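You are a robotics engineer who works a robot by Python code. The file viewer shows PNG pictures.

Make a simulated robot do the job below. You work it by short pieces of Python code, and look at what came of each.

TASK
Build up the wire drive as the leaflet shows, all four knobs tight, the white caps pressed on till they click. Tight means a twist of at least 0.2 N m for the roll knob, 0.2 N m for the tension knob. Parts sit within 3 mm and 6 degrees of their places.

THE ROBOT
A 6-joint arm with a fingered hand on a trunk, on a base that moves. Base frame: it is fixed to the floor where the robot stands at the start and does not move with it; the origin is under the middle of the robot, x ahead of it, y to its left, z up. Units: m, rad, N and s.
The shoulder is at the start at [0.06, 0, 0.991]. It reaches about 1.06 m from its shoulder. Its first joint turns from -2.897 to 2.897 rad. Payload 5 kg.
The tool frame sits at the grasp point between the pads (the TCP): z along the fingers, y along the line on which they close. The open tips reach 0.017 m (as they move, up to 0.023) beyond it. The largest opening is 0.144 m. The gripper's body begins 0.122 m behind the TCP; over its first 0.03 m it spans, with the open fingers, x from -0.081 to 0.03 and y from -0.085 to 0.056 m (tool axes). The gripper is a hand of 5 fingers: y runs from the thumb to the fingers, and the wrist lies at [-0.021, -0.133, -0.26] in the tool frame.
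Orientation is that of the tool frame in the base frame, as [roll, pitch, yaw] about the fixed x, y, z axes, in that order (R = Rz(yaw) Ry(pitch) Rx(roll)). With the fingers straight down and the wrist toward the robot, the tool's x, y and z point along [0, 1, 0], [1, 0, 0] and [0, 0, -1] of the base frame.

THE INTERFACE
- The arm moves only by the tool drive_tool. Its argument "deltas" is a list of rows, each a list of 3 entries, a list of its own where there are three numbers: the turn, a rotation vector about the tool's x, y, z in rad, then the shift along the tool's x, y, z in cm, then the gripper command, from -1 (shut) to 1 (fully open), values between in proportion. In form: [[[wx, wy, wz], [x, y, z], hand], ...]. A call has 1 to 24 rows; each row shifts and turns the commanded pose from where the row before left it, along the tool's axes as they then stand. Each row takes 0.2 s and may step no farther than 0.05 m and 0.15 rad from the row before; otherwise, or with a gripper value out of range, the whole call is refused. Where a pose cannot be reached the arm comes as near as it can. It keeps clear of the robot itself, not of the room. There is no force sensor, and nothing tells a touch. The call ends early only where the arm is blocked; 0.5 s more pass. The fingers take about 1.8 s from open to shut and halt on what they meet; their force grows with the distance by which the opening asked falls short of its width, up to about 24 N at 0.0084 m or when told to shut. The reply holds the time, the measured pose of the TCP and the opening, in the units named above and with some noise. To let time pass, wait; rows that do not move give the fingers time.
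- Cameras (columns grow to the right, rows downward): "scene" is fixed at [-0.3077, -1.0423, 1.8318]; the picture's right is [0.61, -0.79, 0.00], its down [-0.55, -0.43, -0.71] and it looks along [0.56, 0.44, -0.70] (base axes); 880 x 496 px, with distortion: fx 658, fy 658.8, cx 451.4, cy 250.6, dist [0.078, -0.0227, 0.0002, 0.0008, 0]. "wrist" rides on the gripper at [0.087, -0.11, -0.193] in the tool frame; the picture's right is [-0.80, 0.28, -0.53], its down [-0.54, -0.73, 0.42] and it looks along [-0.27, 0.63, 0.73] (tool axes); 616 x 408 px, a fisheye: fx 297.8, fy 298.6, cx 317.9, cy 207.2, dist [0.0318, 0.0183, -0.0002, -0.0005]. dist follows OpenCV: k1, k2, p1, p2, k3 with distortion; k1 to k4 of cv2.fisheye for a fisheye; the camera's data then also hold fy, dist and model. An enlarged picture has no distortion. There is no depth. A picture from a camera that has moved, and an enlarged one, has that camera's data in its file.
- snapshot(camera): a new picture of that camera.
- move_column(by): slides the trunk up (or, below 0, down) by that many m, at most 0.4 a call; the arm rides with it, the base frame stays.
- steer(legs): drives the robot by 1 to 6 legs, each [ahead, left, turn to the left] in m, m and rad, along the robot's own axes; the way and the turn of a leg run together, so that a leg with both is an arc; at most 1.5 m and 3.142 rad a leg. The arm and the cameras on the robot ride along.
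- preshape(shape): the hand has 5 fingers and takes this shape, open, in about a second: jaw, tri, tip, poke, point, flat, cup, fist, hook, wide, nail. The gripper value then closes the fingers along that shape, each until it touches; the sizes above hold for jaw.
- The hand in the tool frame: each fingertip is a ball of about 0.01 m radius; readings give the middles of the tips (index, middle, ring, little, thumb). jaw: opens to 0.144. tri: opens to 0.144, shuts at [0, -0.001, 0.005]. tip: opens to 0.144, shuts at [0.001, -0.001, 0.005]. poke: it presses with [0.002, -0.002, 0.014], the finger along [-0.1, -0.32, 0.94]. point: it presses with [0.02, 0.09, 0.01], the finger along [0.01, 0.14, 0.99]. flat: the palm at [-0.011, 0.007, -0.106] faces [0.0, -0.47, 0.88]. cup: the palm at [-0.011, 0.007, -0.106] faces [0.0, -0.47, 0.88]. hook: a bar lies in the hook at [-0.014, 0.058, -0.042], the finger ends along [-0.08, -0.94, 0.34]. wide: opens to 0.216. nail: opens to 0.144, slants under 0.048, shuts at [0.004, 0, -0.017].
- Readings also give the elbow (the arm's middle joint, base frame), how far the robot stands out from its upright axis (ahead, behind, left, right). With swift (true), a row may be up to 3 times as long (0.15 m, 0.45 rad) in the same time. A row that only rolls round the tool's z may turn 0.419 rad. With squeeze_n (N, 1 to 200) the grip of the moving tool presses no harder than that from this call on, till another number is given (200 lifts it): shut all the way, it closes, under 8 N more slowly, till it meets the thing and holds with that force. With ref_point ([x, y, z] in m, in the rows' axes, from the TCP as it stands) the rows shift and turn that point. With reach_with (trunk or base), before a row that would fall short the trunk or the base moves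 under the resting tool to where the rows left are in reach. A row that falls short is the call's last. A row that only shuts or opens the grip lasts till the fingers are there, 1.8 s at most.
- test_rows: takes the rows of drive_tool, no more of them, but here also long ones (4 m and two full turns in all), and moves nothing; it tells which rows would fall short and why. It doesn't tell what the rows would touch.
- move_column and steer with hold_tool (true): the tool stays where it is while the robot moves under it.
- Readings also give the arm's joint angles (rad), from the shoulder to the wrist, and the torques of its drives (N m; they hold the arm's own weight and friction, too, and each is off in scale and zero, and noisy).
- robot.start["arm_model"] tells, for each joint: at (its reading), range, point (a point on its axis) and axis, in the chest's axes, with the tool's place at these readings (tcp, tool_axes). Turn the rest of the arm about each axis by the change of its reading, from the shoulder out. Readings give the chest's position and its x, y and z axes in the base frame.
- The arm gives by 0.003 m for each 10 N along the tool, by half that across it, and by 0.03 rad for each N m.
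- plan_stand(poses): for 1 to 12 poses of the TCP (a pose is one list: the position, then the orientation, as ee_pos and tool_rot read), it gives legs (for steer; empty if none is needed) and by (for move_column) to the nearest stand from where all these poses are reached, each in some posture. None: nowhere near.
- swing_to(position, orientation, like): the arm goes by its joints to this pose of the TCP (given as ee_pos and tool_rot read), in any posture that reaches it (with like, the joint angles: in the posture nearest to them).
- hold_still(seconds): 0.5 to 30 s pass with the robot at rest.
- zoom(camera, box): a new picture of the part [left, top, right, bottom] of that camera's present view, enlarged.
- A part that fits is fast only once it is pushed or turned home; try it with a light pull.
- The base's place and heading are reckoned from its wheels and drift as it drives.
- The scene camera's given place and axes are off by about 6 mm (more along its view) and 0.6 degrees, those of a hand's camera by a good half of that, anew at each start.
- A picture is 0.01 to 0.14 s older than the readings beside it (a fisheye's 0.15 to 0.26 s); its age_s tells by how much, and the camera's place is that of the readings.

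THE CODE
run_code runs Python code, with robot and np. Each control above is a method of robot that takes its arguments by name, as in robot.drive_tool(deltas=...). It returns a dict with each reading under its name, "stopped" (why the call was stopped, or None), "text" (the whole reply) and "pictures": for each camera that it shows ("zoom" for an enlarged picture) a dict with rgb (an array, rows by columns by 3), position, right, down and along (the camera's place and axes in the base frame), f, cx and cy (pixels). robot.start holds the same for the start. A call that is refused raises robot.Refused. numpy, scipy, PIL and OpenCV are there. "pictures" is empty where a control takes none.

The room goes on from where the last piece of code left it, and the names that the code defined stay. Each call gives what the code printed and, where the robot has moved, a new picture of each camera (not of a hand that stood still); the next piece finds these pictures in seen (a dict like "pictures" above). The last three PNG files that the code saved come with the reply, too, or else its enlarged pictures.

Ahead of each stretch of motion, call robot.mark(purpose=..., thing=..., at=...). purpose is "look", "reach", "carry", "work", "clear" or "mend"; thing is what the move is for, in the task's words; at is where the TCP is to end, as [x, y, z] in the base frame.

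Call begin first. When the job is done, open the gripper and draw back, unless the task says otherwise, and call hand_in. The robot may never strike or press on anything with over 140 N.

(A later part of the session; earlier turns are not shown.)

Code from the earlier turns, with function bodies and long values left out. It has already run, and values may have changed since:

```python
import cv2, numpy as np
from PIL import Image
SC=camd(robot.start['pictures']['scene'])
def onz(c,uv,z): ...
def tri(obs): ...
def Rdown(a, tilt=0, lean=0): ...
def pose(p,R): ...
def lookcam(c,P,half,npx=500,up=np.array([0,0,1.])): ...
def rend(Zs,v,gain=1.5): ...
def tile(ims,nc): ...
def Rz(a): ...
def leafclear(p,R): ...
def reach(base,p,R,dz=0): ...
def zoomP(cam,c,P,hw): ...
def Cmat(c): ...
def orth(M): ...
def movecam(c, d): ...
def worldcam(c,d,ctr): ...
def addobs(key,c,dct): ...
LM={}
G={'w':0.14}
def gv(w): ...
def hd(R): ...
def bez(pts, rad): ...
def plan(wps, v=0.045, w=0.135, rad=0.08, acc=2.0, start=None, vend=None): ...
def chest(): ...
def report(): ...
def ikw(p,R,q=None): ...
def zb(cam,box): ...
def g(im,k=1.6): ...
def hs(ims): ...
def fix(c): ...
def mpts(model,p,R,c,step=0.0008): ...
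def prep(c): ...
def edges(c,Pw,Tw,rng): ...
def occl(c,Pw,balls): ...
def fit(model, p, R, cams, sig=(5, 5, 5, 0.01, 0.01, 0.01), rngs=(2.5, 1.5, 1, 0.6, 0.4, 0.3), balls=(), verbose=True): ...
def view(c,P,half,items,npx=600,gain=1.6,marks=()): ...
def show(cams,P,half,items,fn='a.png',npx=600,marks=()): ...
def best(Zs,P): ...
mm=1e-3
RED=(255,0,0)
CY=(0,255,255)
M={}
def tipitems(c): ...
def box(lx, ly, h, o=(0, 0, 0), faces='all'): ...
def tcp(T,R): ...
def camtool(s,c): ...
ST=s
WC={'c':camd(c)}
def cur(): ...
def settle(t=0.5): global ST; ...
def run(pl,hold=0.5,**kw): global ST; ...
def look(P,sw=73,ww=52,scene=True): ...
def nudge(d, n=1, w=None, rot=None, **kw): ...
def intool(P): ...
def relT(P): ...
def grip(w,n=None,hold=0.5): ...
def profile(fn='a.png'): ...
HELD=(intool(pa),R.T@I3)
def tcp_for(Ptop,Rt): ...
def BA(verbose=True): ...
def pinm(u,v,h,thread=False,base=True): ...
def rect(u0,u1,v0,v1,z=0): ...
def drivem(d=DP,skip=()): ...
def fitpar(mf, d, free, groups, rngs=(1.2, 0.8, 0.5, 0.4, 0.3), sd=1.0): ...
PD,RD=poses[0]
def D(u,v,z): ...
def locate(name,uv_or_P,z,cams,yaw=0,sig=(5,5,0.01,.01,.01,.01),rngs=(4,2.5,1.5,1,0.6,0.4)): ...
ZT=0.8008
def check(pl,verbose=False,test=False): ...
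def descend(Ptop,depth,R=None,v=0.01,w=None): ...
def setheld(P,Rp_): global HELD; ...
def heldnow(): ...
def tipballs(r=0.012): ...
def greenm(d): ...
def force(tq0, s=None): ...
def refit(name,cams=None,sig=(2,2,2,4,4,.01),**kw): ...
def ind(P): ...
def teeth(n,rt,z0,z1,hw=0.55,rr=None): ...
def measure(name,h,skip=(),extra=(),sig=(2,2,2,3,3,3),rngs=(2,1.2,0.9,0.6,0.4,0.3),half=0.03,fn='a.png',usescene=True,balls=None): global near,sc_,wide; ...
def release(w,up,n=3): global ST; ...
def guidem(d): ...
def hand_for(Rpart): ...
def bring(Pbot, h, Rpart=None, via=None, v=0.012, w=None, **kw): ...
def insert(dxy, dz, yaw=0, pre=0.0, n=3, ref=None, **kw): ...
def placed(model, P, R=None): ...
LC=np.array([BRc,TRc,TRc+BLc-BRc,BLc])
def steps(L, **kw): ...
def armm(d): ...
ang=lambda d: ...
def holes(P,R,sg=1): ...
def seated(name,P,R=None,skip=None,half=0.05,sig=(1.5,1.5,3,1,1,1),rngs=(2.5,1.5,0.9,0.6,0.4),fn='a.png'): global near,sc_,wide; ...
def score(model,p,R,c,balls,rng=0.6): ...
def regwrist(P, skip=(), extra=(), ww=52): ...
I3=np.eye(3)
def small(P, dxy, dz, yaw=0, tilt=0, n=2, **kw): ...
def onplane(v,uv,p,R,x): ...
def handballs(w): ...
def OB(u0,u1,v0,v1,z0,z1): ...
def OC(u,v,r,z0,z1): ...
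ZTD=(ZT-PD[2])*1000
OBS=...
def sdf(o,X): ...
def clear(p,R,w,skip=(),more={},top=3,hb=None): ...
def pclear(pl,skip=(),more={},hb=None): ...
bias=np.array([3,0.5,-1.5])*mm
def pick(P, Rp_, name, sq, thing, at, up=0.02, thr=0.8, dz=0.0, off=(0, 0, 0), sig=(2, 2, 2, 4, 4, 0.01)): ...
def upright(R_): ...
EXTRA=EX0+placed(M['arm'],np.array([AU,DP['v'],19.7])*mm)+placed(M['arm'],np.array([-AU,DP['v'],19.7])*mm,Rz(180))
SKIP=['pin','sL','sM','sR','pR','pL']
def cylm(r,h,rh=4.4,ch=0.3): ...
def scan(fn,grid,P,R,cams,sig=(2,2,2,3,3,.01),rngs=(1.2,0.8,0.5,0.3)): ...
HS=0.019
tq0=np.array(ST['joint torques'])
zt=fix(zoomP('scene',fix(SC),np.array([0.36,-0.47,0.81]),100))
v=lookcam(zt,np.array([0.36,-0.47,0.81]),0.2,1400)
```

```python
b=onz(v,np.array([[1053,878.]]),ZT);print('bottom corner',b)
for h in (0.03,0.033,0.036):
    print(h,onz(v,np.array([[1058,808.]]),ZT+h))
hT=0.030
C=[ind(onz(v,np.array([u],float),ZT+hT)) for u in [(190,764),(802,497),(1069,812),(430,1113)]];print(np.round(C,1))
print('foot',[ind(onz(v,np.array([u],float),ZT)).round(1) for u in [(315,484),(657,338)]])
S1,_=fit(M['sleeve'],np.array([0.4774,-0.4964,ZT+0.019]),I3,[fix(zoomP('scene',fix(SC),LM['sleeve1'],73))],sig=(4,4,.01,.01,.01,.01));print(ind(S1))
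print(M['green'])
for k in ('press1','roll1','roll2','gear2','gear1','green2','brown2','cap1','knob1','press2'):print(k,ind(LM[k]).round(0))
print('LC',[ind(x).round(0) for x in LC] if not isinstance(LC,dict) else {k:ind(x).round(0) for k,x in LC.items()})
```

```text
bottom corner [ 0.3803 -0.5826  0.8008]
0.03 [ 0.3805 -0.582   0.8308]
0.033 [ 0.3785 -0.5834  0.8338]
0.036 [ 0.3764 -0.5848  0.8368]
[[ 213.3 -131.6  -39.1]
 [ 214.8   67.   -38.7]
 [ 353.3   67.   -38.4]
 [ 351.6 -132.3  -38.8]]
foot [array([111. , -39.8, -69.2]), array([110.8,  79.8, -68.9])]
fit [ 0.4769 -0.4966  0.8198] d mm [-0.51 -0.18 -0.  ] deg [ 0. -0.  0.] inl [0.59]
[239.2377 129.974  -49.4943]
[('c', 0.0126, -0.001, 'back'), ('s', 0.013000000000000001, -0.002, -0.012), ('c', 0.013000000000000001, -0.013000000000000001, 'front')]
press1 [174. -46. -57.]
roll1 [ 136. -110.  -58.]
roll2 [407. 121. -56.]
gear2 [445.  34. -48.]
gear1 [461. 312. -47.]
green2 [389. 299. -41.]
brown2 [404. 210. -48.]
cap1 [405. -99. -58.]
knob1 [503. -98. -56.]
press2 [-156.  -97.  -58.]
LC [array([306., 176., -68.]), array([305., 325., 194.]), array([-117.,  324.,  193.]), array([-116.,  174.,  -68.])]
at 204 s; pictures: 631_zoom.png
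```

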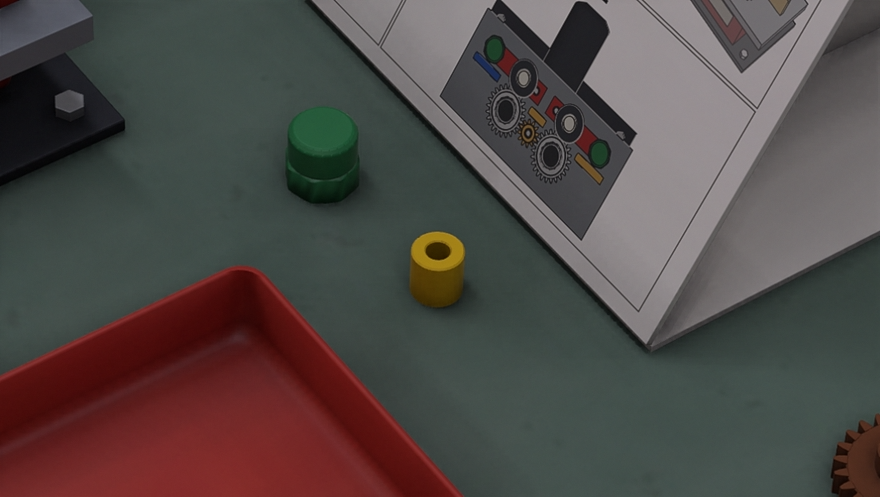

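```python
def sdf(o,X):
    if o[0]=='b': q=np.abs(X-o[1])-o[2]
    elif o[0]=='o': q=np.abs((X-o[1])@o[3])-o[2]
    else: q=np.c_[np.hypot(X[:,0]-o[1],X[:,1]-o[2])-o[3],np.abs(X[:,2]-(o[4]+o[5])/2)-(o[5]-o[4])/2]
    return np.linalg.norm(np.maximum(q,0),axis=1)+np.minimum(q.max(1),0)
a=np.arctan2(263,150);OBS['leaf']=('o',np.array([94.5,250,62.5]),np.array([212,152,2.]),np.c_[[1,0,0],[0,np.cos(a),np.sin(a)],[0,-np.sin(a),np.cos(a)]])
OBS['tray']=OB(213,353.5,-132.5,67.5,ZTD,ZTD+30.5);OBS['foot']=OB(-111,111,-40,80,ZTD,ZTD+4.5)
OBS['slL']=OC(-84.24,38.17,9.6,19.7,38.8)
G1=onz(v,np.array([[893,347.]]),ZT+0.0245);print(G1,ind(G1))
PARTS={'green1':(G1,14,24.5),'green2':(LM['green2'],14,24.5),'press1':(LM['press1'],18.5,12),'press2':(LM['press2'],18.5,12),'roll1':(LM['roll1'],18.5,12),'roll2':(LM['roll2'],18.5,12),'gear1':(LM['gear1'],26,20),'gear2':(LM['gear2'],26,20),'brown2':(LM['brown2'],26,20),'brown1':(LM['brown1'],26,20),'cap1':(LM['cap1'],9,15),'knob1':(LM['knob1'],14,19)}
for k,(P,r,h) in PARTS.items(): OBS[k]=OC(*ind(P)[:2],r,ZTD,ZTD+h)
for h in (-45,-30,-18,0):
  for t in (0,-8):
    R=Rdown(h,t,-4);p=tcp(S1-[0,0,0.006],R)
    print(h,t,clear(p,R,0.036,skip=['table'],top=2),np.round(ikw(p,R)[0],2))
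Rg=Rdown(-30,-8,-4)
p,R=cur();hov=tcp(S1+[0,0,0.026],Rg)
w0=G['w'];G['w']=0.030
pl=plan([(p+[0,0,0.05],R,0.034),(np.r_[hov[:2]+[-0.005,0.03],p[2]+0.045],Rg,None),(hov,Rg,None)],rad=0.06)
G['w']=w0
check(pl,True);pclear(pl,skip=['gL'])
```

```text
[ 0.4942 -0.4315  0.8253] [171.9801 126.0608 -44.1517]
-45 0 [(12.0, 'inail', 'leaf'), (15.7, 'thumb', 'tray')] [ 0.08  0.14  0.    2.23 -1.33  0.55  1.58]
-45 -8 [(12.0, 'inail', 'leaf'), (17.2, 'thumb', 'tray')] [ 0.02  0.2   0.    2.15 -1.31  0.73  1.42]
-30 0 [(9.3, 'inail', 'leaf'), (12.6, 'thumb', 'tray')] [ 0.18  0.1   0.    2.27 -1.31  0.28  1.43]
-30 -8 [(9.3, 'inail', 'leaf'), (13.3, 'thumb', 'tray')] [ 0.09  0.14  0.    2.23 -1.35  0.47  1.35]
-18 0 [(8.7, 'inail', 'leaf'), (12.0, 'thumb', 'tray')] [ 0.26  0.1   0.    2.28 -0.68  0.07  0.69]
-18 -8 [(8.7, 'inail', 'leaf'), (11.9, 'thumb', 'tray')] [ 0.17  0.11  0.    2.27 -1.33  0.24  1.22]
0 0 [(10.4, 'inail', 'leaf'), (14.1, 'thumb', 'tray')] [ 0.37  0.13  0.    2.23  1.15  0.3  -1.57]
0 -8 [(10.3, 'inail', 'leaf'), (12.9, 'thumb', 'tray')] [ 0.29  0.11  0.    2.27  1.08  0.11 -1.43]
[ 0.4951 -0.1595  0.9329] -15 [-0.63  0.26  0.    1.76 -1.19  1.22  0.88] 0.0 ('tip', np.float64(0.15))
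[ 0.4944 -0.1695  0.9627] -15 [-0.62  0.22  0.    1.74 -1.18  1.26  0.81] 0.0 ('tip', np.float64(0.163))
[ 0.4912 -0.213   0.9707] -17 [-0.55  0.14  0.    1.81 -1.16  1.21  0.82] 0.0 ('tip', np.float64(0.158))
[ 0.4879 -0.2576  0.9701] -19 [-0.47  0.07  0.    1.89 -1.13  1.14  0.83] 0.0 ('tip', np.float64(0.148))
[ 0.4846 -0.3023  0.9694] -21 [-0.38  0.01  0.    1.96 -1.11  1.07  0.83] 0.0 ('tip', np.float64(0.139))
[ 0.4813 -0.347   0.9686] -24 [-0.28 -0.03  0.    2.01 -1.07  0.99  0.82] 0.0 ('tip', np.float64(0.129))
[ 0.478  -0.3917  0.9679] -26 [-0.17 -0.07  0.    2.05 -1.02  0.92  0.79] 0.0 ('tip', np.float64(0.119))
[ 0.475  -0.4359  0.963 ] -28 [-0.06 -0.09  0.    2.08 -0.97  0.83  0.77] 0.0 ('tip', np.float64(0.107))
[ 0.4741 -0.4705  0.9359] -29 [ 0.03 -0.06  0.    2.12 -0.96  0.71  0.81] 0.0 ('tip', np.float64(0.085))
[ 0.4756 -0.4857  0.8941] -29 [ 0.06 -0.    0.    2.17 -1.04  0.6   0.95] 0.0 ('tip', np.float64(0.059))
[ 0.477  -0.4941  0.8615] -29 [ 0.09  0.05  0.    2.2  -1.15  0.53  1.09] 0.0 ('tip', np.float64(0.04))
[ 0.4775 -0.4969  0.8507] -29 [ 0.09  0.08  0.    2.21 -1.19  0.51  1.15] 0.0 ('tip', np.float64(0.033))
rows 12 ikerr 0.0000 maxdq 0.15 sv 0.055 q4 1.74..2.21 q [ 0.09  0.08  0.    2.21 -1.19  0.51  1.15] leaf ('tip', np.float64(0.033))
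least clearance [((8.4, 'thumb', 'slL'), 0), ((10.8, 'thumb', 'tL'), 0), ((20.7, 'thumb', 'tL'), 1)]
at 204 s; pictures: none, as the robot has not moved
```

```python
p,R=cur();robot.mark(purpose='clear',thing='left yellow sleeve',at=list(p+[0,0,0.05]))
release(0.029,0)
Rg=Rdown(-35,-8,-4);hov=tcp(S1+[0,0,0.026],Rg)-bias
pl=plan([(p+[0,0,0.055],R,0.034),(np.r_[hov[:2]+[-0.005,0.02],p[2]+0.045],Rg,None),(hov,Rg,None)],rad=0.06)
robot.mark(purpose='reach',thing='right yellow sleeve',at=list(tcp(S1-[0,0,0.006],Rg)))
run(pl)
cams=look(S1,scene=False)
s1,_=fit(M['sleeve'],S1-bias,I3,cams,sig=(6,6,1,.01,.01,.01),rngs=(6,4,2.5,1.5,1,0.6,0.4),balls=tipballs());print(relT(s1))
def chk(name,P,R=None,half=0.035,sig=(.5,.5,3,.5,.5,.01)):
    z=fix(zoomP('scene',fix(SC),P,73));P_,R_=fit(M[name],P,RD if R is None else R,[z],sig=sig,rngs=(3,2,1.2,0.8,0.5));print(name,'top at',ind(P_).round(2))
    return view(z,P_-[0,0,0.008],half,[(M[name],P_,R_,CY)],700)
Image.fromarray(np.hstack([view(cams[0],s1,0.05,[(M['sleeve'],s1,I3,RED)],700),chk('sleeve',D(-84.24,38.17,38.8))])).save('a.png')
```

```text
t 209.8 p [ 0.4706 -0.5007  0.8511] hd -34.4 zaxis [-0.0247 -0.1437 -0.9893] w 0.031 idx [0.0008 0.027  0.0062] thumb [-0.0003 -0.0284  0.0052] stopped None
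 err mm [-3.8 -3.3 -1.1] rot [0.0102 0.0025 0.0016] ee-cam [-2.6  0.9  0.5] tq [-0.03, -20.08, -0.41, -14.41, -1.34, -0.37, 0.03]
fit [ 0.4758 -0.4952  0.8215] d mm [1.91 1.86 0.2 ] deg [-0. -0. -0.] inl [0.84]
[  5.6914   5.0764 -24.7096]
fit [ 0.491  -0.1608  0.9075] d mm [-0.17  0.11 -1.53] deg [-0.  0. -0.] inl [0.01]
sleeve top at [-84.29  37.98  37.27]
at 210 s; pictures: scene, wrist, a.png
```

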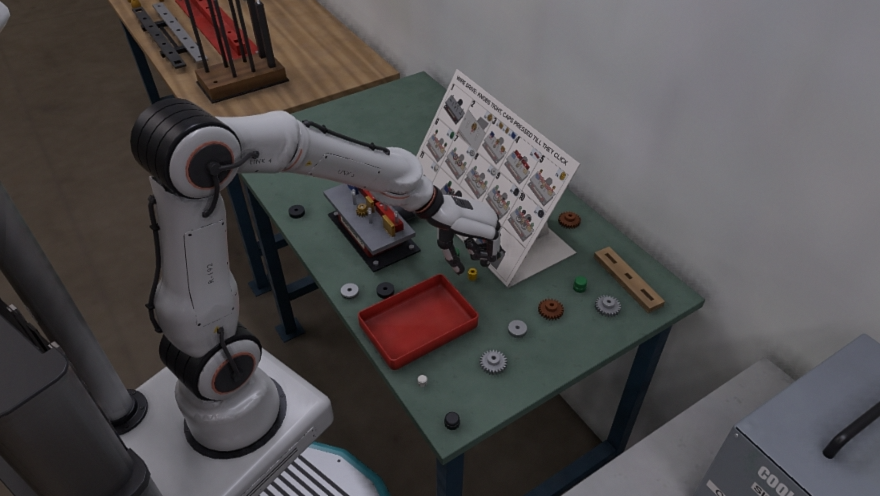

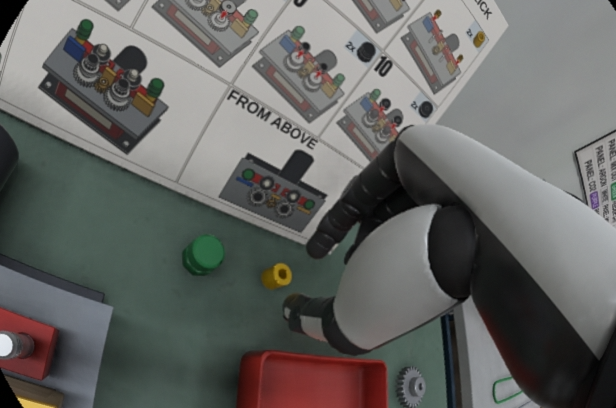

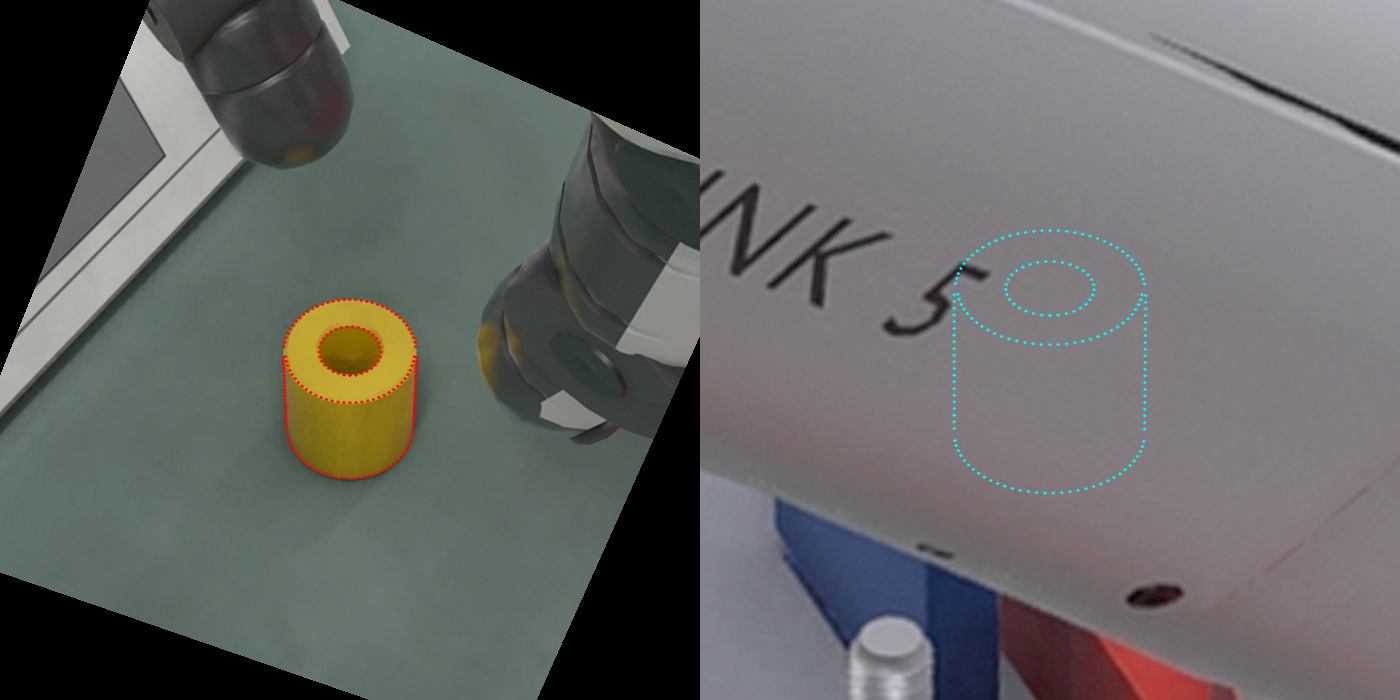

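```python
zg1=fix(zoomP('wrist',fix(WC['c']),G1-bias,52))
d=relT(s1)*mm
descend(s1-np.r_[0.15*d[:2],0],0.006)
cams=look(s1,scene=False)
s1,_=fit(M['sleeve'],s1,I3,cams,sig=(4,4,1.5,.01,.01,.01),rngs=(4,2.5,1.5,1,0.6,0.4),balls=tipballs());print(relT(s1))
Image.fromarray(np.hstack([view(cams[0],s1,0.04,[(M['sleeve'],s1,I3,RED)],700),view(zg1,G1-bias-[0,0,0.012],0.025,[],700)])).save('a.png')
```

```text
t 211.7 p [ 0.4763 -0.4939  0.8214] hd -34.4 zaxis [-0.023  -0.1464 -0.989 ] w 0.031 idx [0.0008 0.027  0.0062] thumb [-0.0003 -0.0284  0.0052] stopped None
 err mm [0.9 2.6 1. ] rot [-0.0028 -0.0018 -0.0008] ee-cam [-1.5 -0.6 -1.2] tq [-0.07, -22.15, -0.31, -13.34, -1.35, -0.05, 0.0]
fit [ 0.4744 -0.4946  0.8224] d mm [-1.4   0.6   0.92] deg [-0. -0. -0.] inl [0.83]
[-1.4061 -1.1943  5.8946]
at 212 s; pictures: scene, wrist, a.png
```

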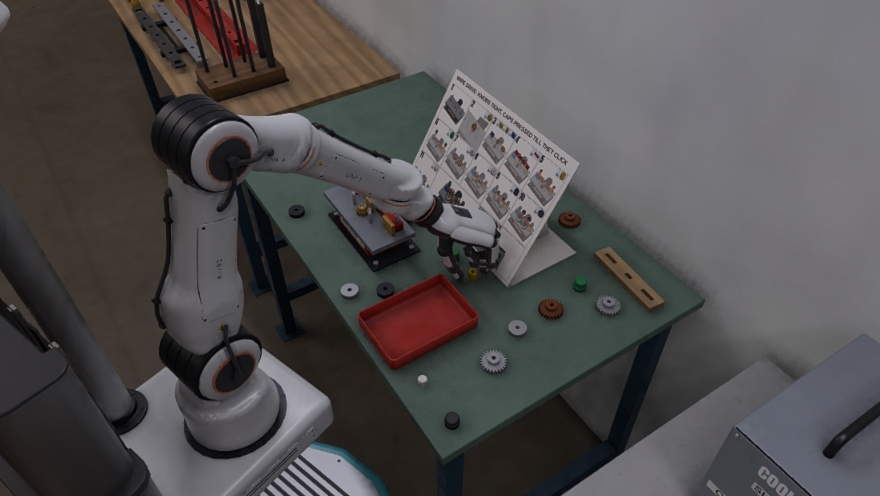

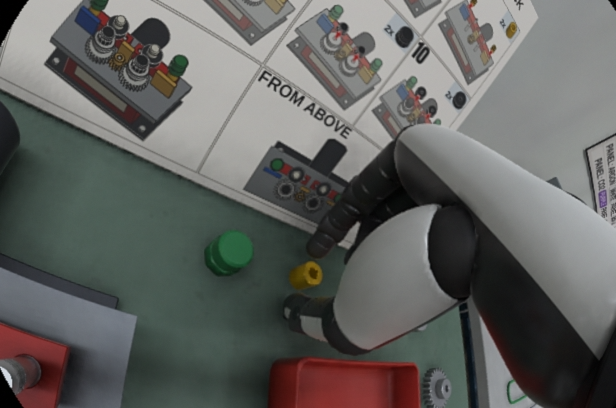

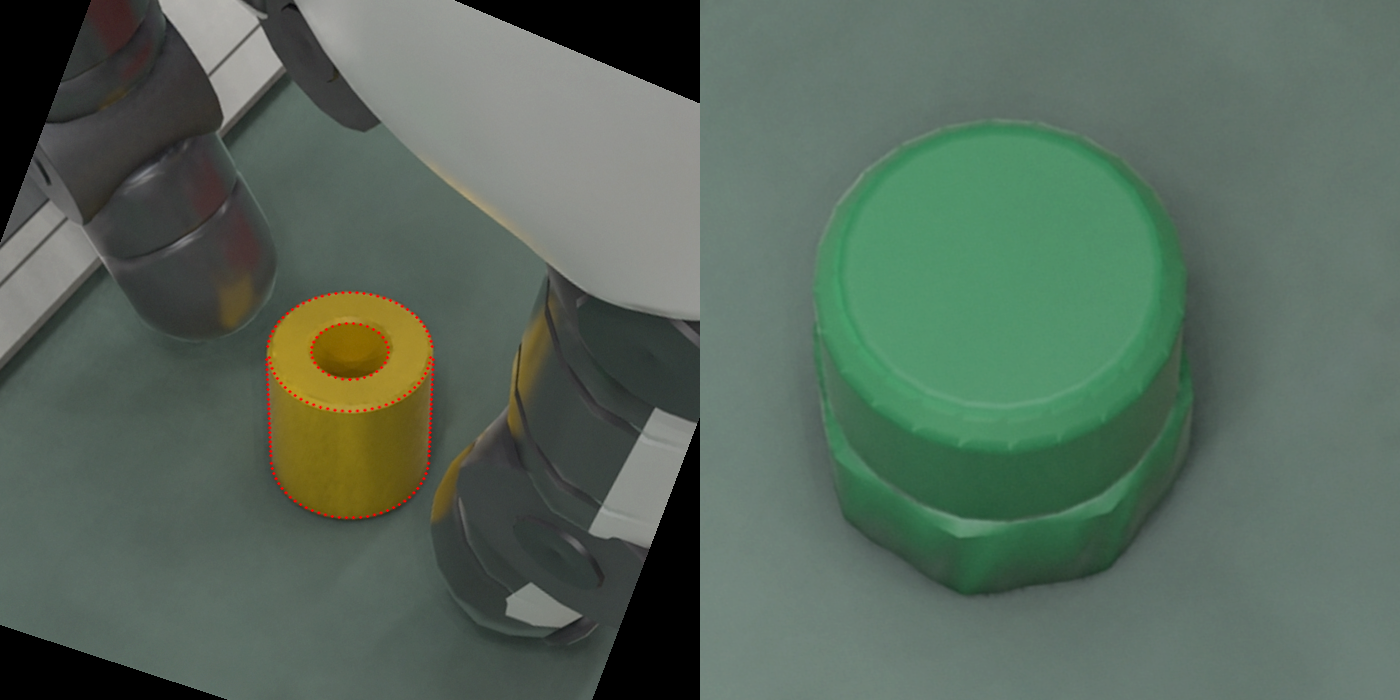

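```python
s1,R1=pick(s1,I3,'sleeve',8,'right yellow sleeve',D(84.24,38.17,48),thr=2)
```

```text
t 213.2 p [ 0.4763 -0.4943  0.821 ] hd -34.4 zaxis [-0.0231 -0.1464 -0.989 ] w 0.011 idx [0.0007 0.015  0.006 ] thumb [ 0.0007 -0.0198  0.0035] stopped None
 err mm [-0.  -0.4 -0.4] rot [-0.      0.     -0.0002] ee-cam [-1.6 -0.7 -1.2] tq [-0.17, -21.18, -0.64, -13.76, -1.35, -0.01, 0.08]
t 214.8 p [ 0.4741 -0.4938  0.8403] hd -34.4 zaxis [-0.0232 -0.1448 -0.9892] w 0.0113 idx [0.0007 0.0144 0.0055] thumb [ 0.0007 -0.0198  0.0035] stopped None
 err mm [-2.2  0.5 -0.8] rot [0.0016 0.0002 0.0001] ee-cam [-0.1 -0.4  1.6] tq [-0.12, -20.86, -0.33, -14.22, -1.41, -0.23, 0.01]
fit [ 0.4698 -0.4932  0.8409] d mm [-2.35  1.32 -0.37] deg [ 0.33 -0.1  -0.  ] inl [0.47]
rel [-3.7549  0.1177  5.5276] axis [-0.0015 -0.0074  1.    ]
at 215 s; pictures: scene, wrist, a.png
```

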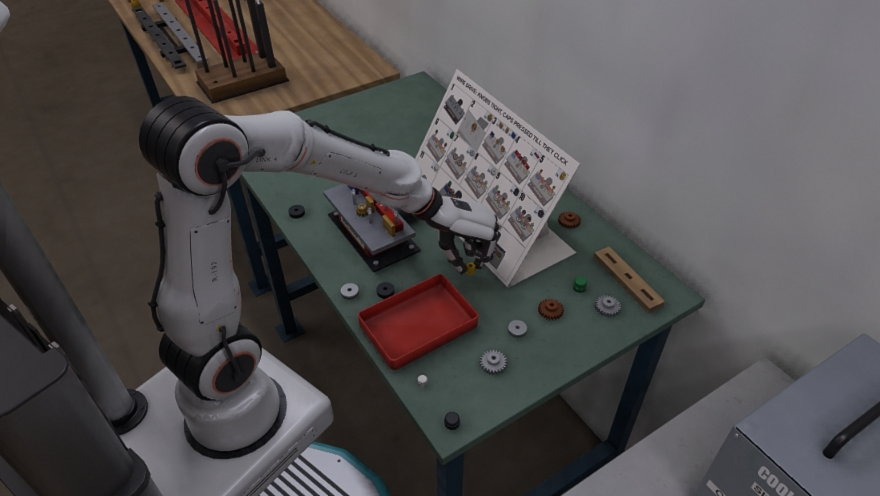

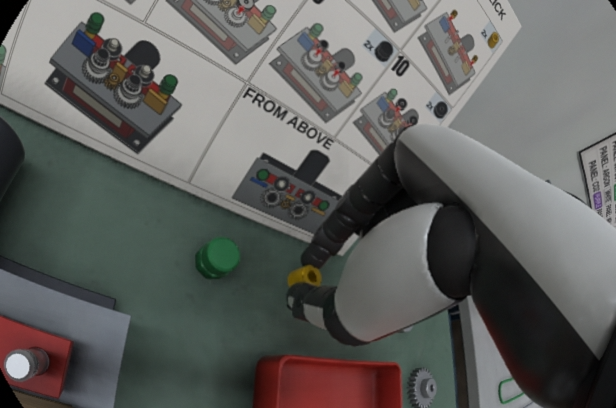

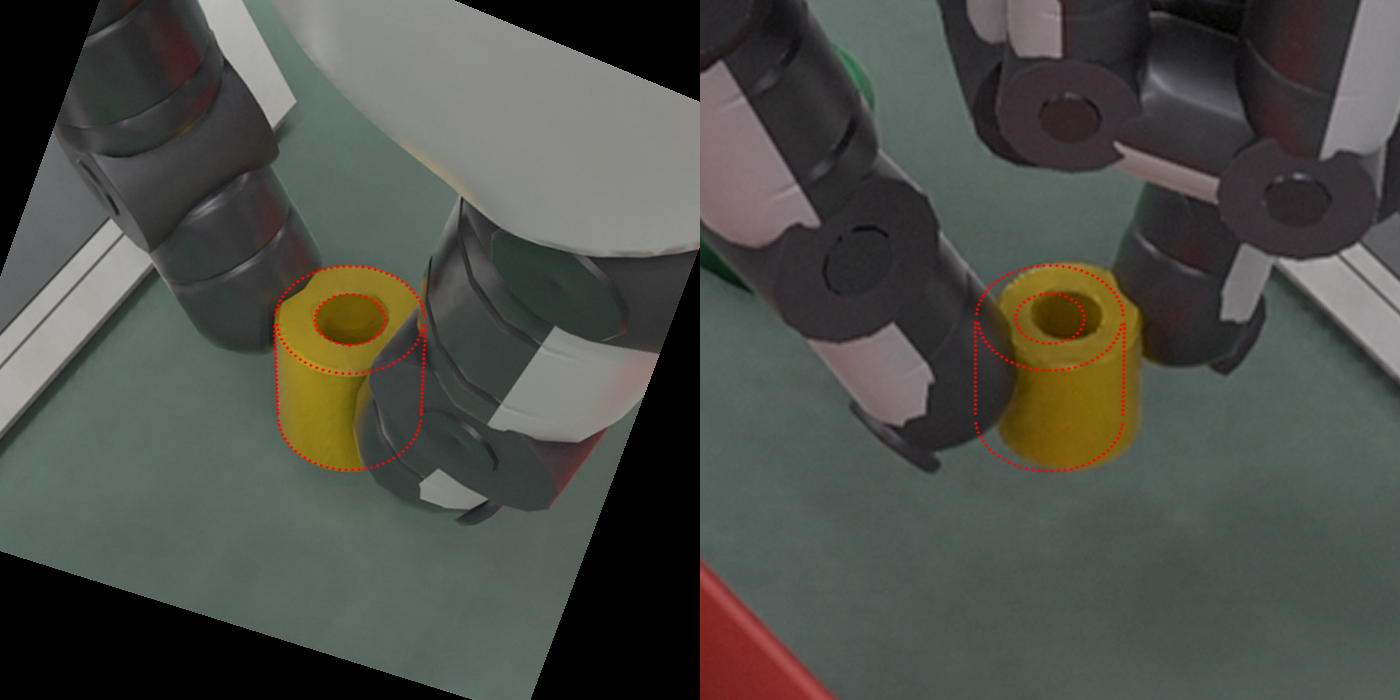

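```python
P_,R_=heldnow();Rt=hand_for(upright(R_))
tg=tcp_for(D(84.24,38.17,48.3+5+19)-bias,Rt);p,R=cur()
pl=plan([(np.r_[p[:2]+0.1*(tg-p)[:2],tg[2]+0.025],Rt,None),(tg+[0,0,0.03],Rt,None),(tg,Rt,None)],rad=0.05,v=0.04)
check(pl);pclear(pl)
print(np.array([ind(a+b@HELD[0]) for a,b in zip(pl['P'],pl['R'])]).round(0))
run(pl)
s1,R1=measure('sleeve',HS,skip=SKIP,extra=EXTRA,sig=(2,2,2,3,3,.01),rngs=(3,2,1.2,0.9,0.6,0.4,0.3),half=0.04)
```

```text
rows 10 ikerr 0.0000 maxdq 0.14 sv 0.064 q4 2.07..2.20 q [-0.37 -0.06  0.    2.11 -1.13  1.11  1.09] leaf ('tip', np.float64(0.037))
least clearance [((13.1, 'thumb', 'tR'), 9), ((17.0, 'thumb', 'tR'), 9), ((21.1, 'thumb', 'tR'), 8)]
[[238. 122. -28.]
 [237. 122. -19.]
 [234. 120.   8.]
 [229. 117.  44.]
 [220. 112.  78.]
 [194.  97.  98.]
 [163.  79. 101.]
 [131.  61. 102.]
 [100.  43. 101.]
 [ 86.  35.  83.]
 [ 86.  35.  74.]]
t 217.7 p [ 0.4422 -0.3219  0.9434] hd -34.5 zaxis [-0.0284 -0.1529 -0.9878] w 0.0113 idx [0.0007 0.0144 0.0055] thumb [ 0.0007 -0.0198  0.0035] stopped None
 err mm [2.5 0.2 0.4] rot [-0.0036  0.0019 -0.0023] ee-cam [-1.8  1.2 -0.4] tq [-0.27, -18.44, -0.55, -15.36, -2.22, -0.64, 0.03]
reg shift mm [ 2.64  1.   -1.7 ] deg [-0.21 -0.21  0.21] scores [1621, 1620, 1620, 1620, 1618]
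fit [ 0.4406 -0.3206  0.942 ] d mm [ 0.14 -0.38 -0.37] deg [-0.68 -0.45  0.  ] inl [0.53, 0.52]
top [83.23 40.16 72.13] bottom [83.52 40.44 53.14] rel [-3.6 -0.2  5.2] axis [-0.015 -0.015  1.   ] yaw 108.3
at 218 s; pictures: scene, wrist, a.png
```

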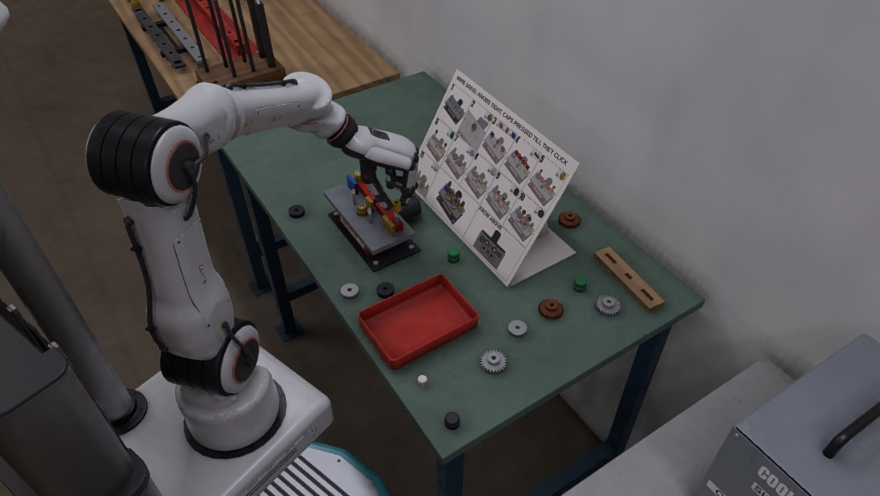

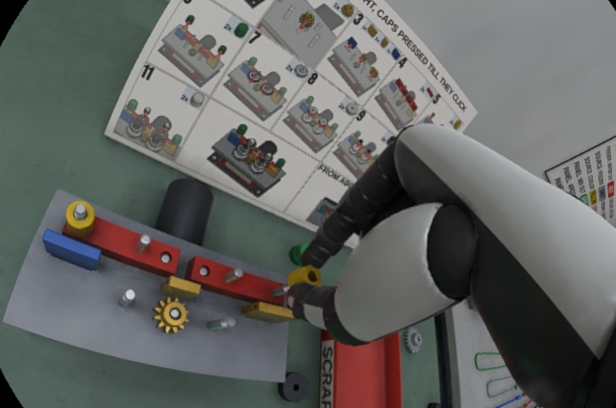

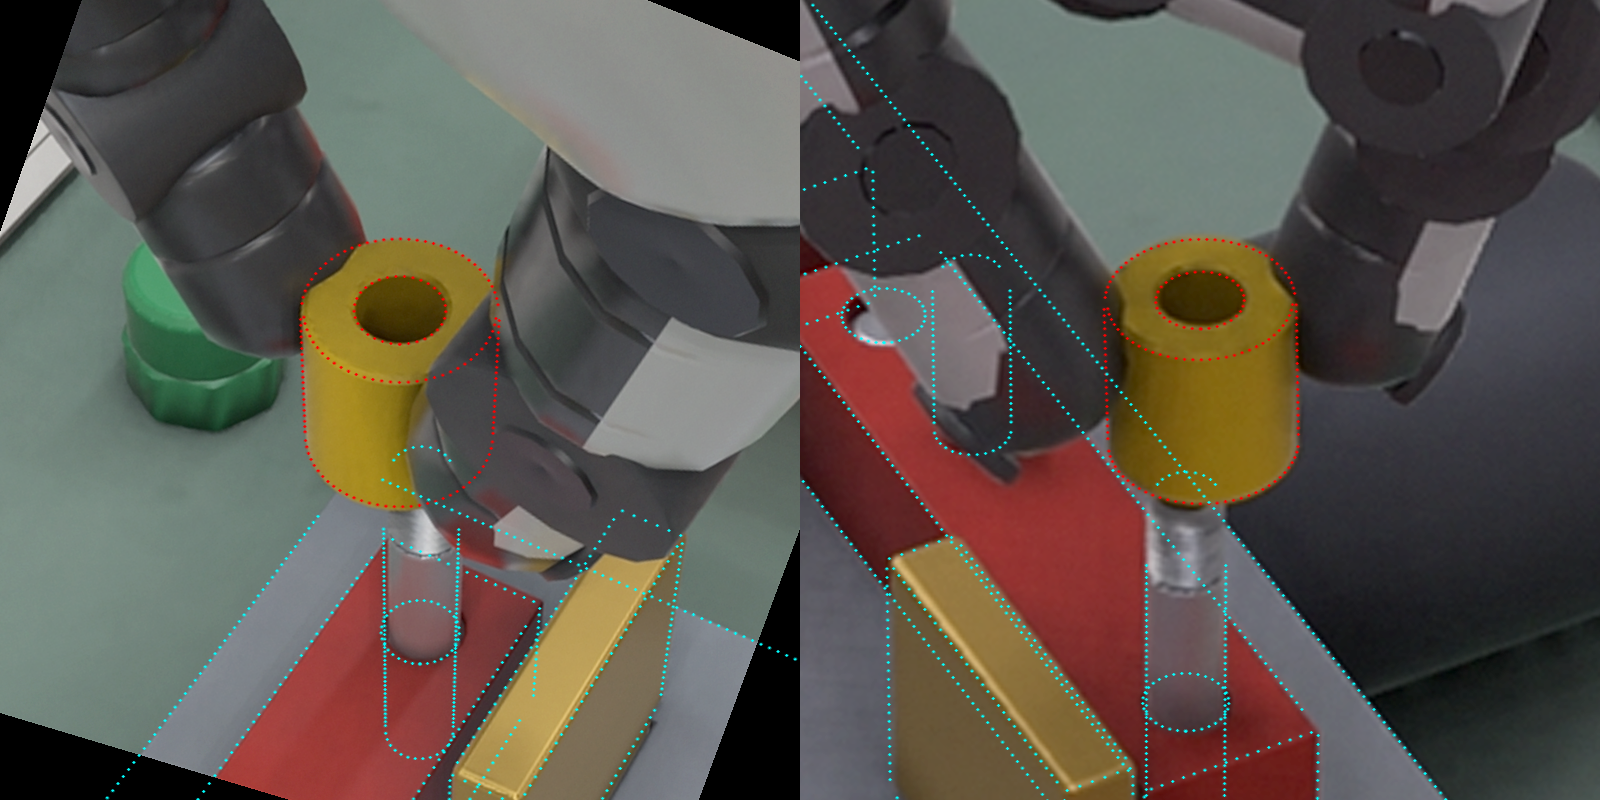

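```python
steps([[0.55,-1.5,-1.5],[0.15,-0.4,-2]])
s1,R1=measure('sleeve',HS,skip=SKIP,extra=EXTRA,sig=(2,2,2,2,2,.01),half=0.04)
zl=fix(zoomP('wrist',fix(WC['c']),D(-84.24,38.17,38.8),52));zs=fix(zoomP('scene',fix(SC),D(-84.24,38.17,38.8),73))
P_,R_=fit(M['sleeve'],D(-84.24,38.17,38.8),RD,[zs],sig=(.5,.5,3,.5,.5,.01));print('left sleeve top',ind(P_))
```

```text
t 219.0 p [ 0.4416 -0.3205  0.9397] hd -34.3 zaxis [-0.0279 -0.1524 -0.9879] w 0.0113 idx [0.0007 0.0144 0.0055] thumb [ 0.0007 -0.0198  0.0035] stopped None
 err mm [-1.2  0.4  1.5] rot [ 0.0042  0.0038 -0.0005] ee-cam [-2.4 -0.5  0.3] tq [0.1, -17.7, -0.57, -15.26, -2.18, -0.54, 0.02]
reg shift mm [ 0.96 -0.22 -1.06] deg [-0.27 -0.28  0.03] scores [1590, 1590, 1590, 1590, 1395]
fit [ 0.4383 -0.3204  0.9391] d mm [-0.03  0.09  0.21] deg [-0.06 -0.58  0.  ] inl [0.44, 0.49]
top [83.7  37.87 69.28] bottom [83.95 38.37 50.29] rel [-3.6 -0.1  5.4] axis [-0.013 -0.026  1.   ] yaw 108.3
fit [ 0.4912 -0.1609  0.9094] d mm [ 0.03 -0.02  0.38] deg [-0.05 -0.11 -0.  ] inl [0.33]
left sleeve top [-84.2342  38.1996  39.1761]
at 219 s; pictures: scene, wrist, a.png
```

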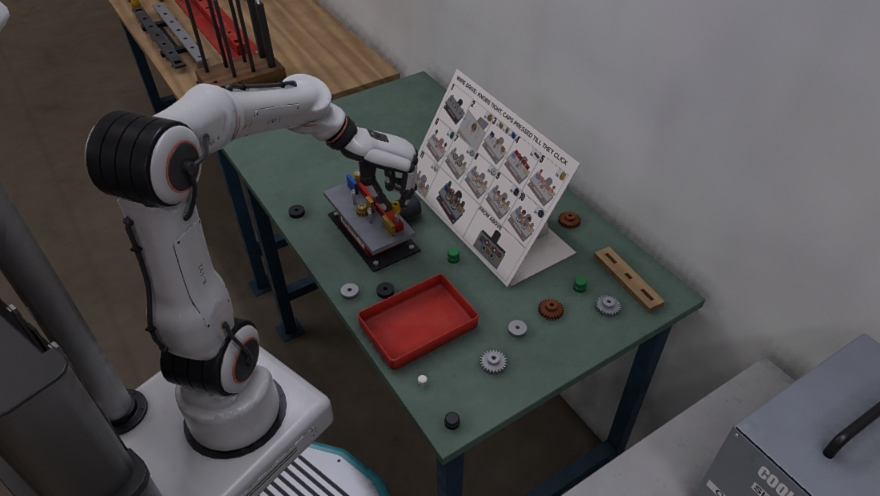

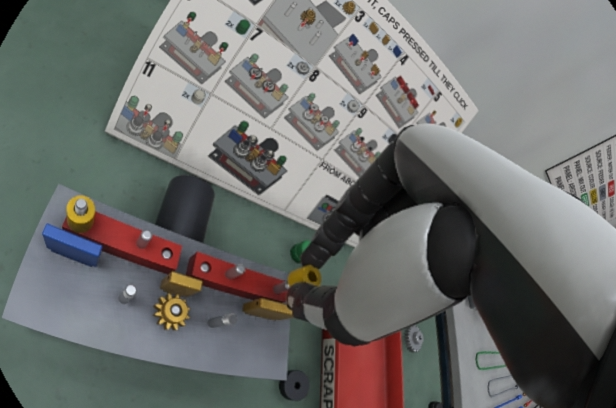

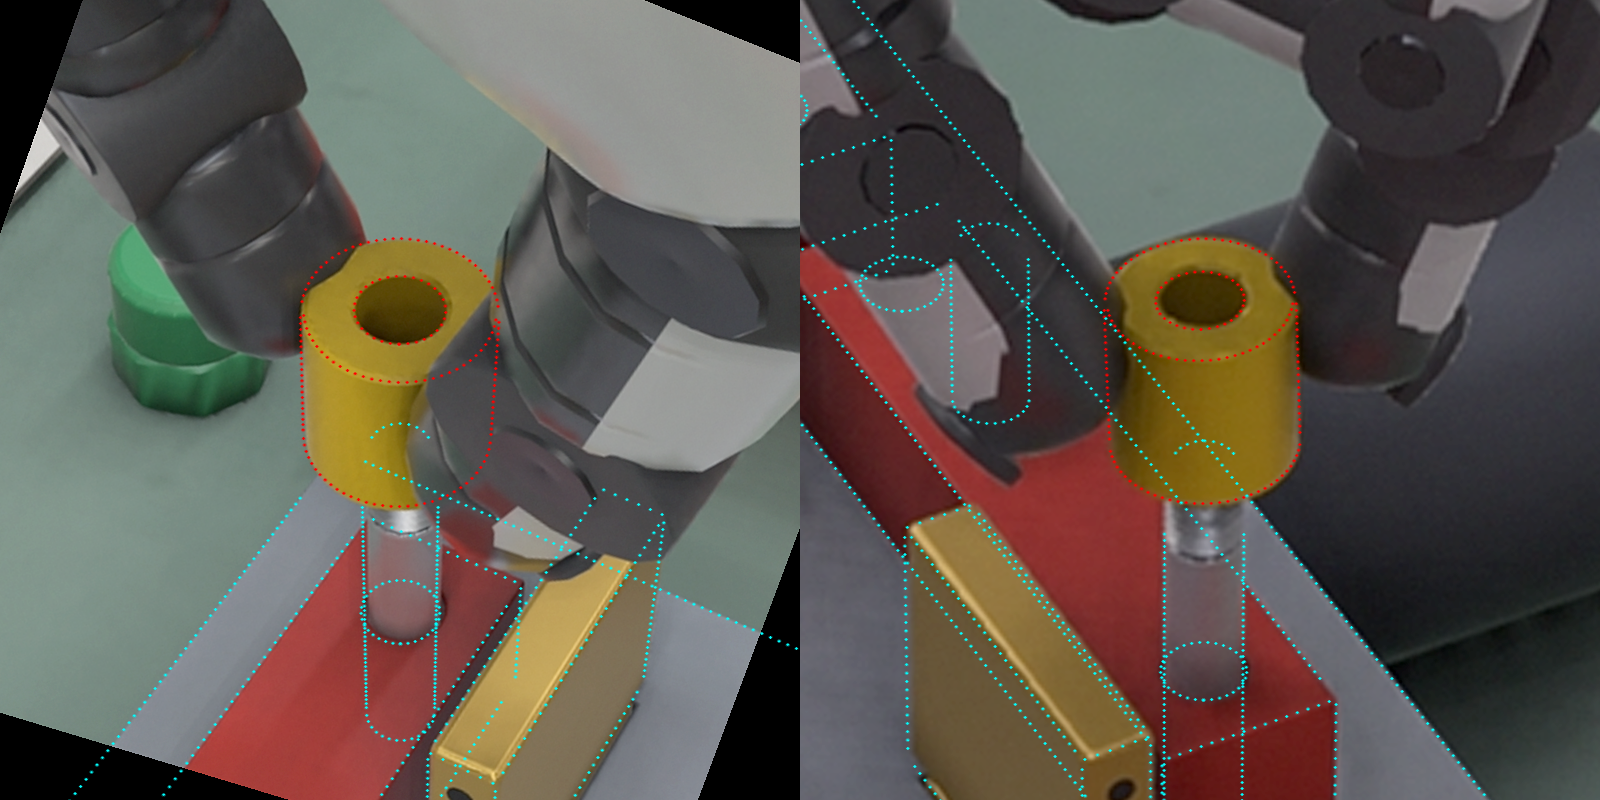

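```python
tq0=np.array(ST['joint torques'])
steps([[0.2,0,-3],[0.1,0,-5],[0,0,-5],[0,0,-3]])
print(RD.T@force(tq0))
s1,R1=measure('sleeve',HS,skip=SKIP,extra=EXTRA,sig=(2,2,2,2,2,.01),half=0.04,rngs=(3,2,1.2,0.9,0.6,0.4,0.3))
```

```text
t 220.7 p [ 0.441  -0.321   0.9239] hd -34.4 zaxis [-0.0285 -0.1533 -0.9878] w 0.0114 idx [0.0005 0.014  0.0053] thumb [ 0.001  -0.0199  0.0038] stopped None
 err mm [-1.4 -0.2  1.3] rot [ 0.0037  0.0054 -0.0012] ee-cam [-2.5  0.4 -0.3] tq [-0.2, -18.56, -0.53, -15.59, -2.17, -0.54, 0.05]
[ 0.2351  1.1128 -1.6948]
reg shift mm [ 1.64 -0.03 -1.99] deg [-0.21 -0.24  0.08] scores [1488, 1488, 1488, 1488, 1461]
fit [ 0.4384 -0.3205  0.9224] d mm [-0.03  0.28 -0.06] deg [-0.23  0.65 -0.  ] inl [0.51, 0.54]
top [83.83 38.02 52.54] bottom [84.22 38.31 33.54] rel [-3.7  0.2  5.3] axis [-0.021 -0.016  1.   ] yaw 108.3
at 221 s; pictures: scene, wrist, a.png
```

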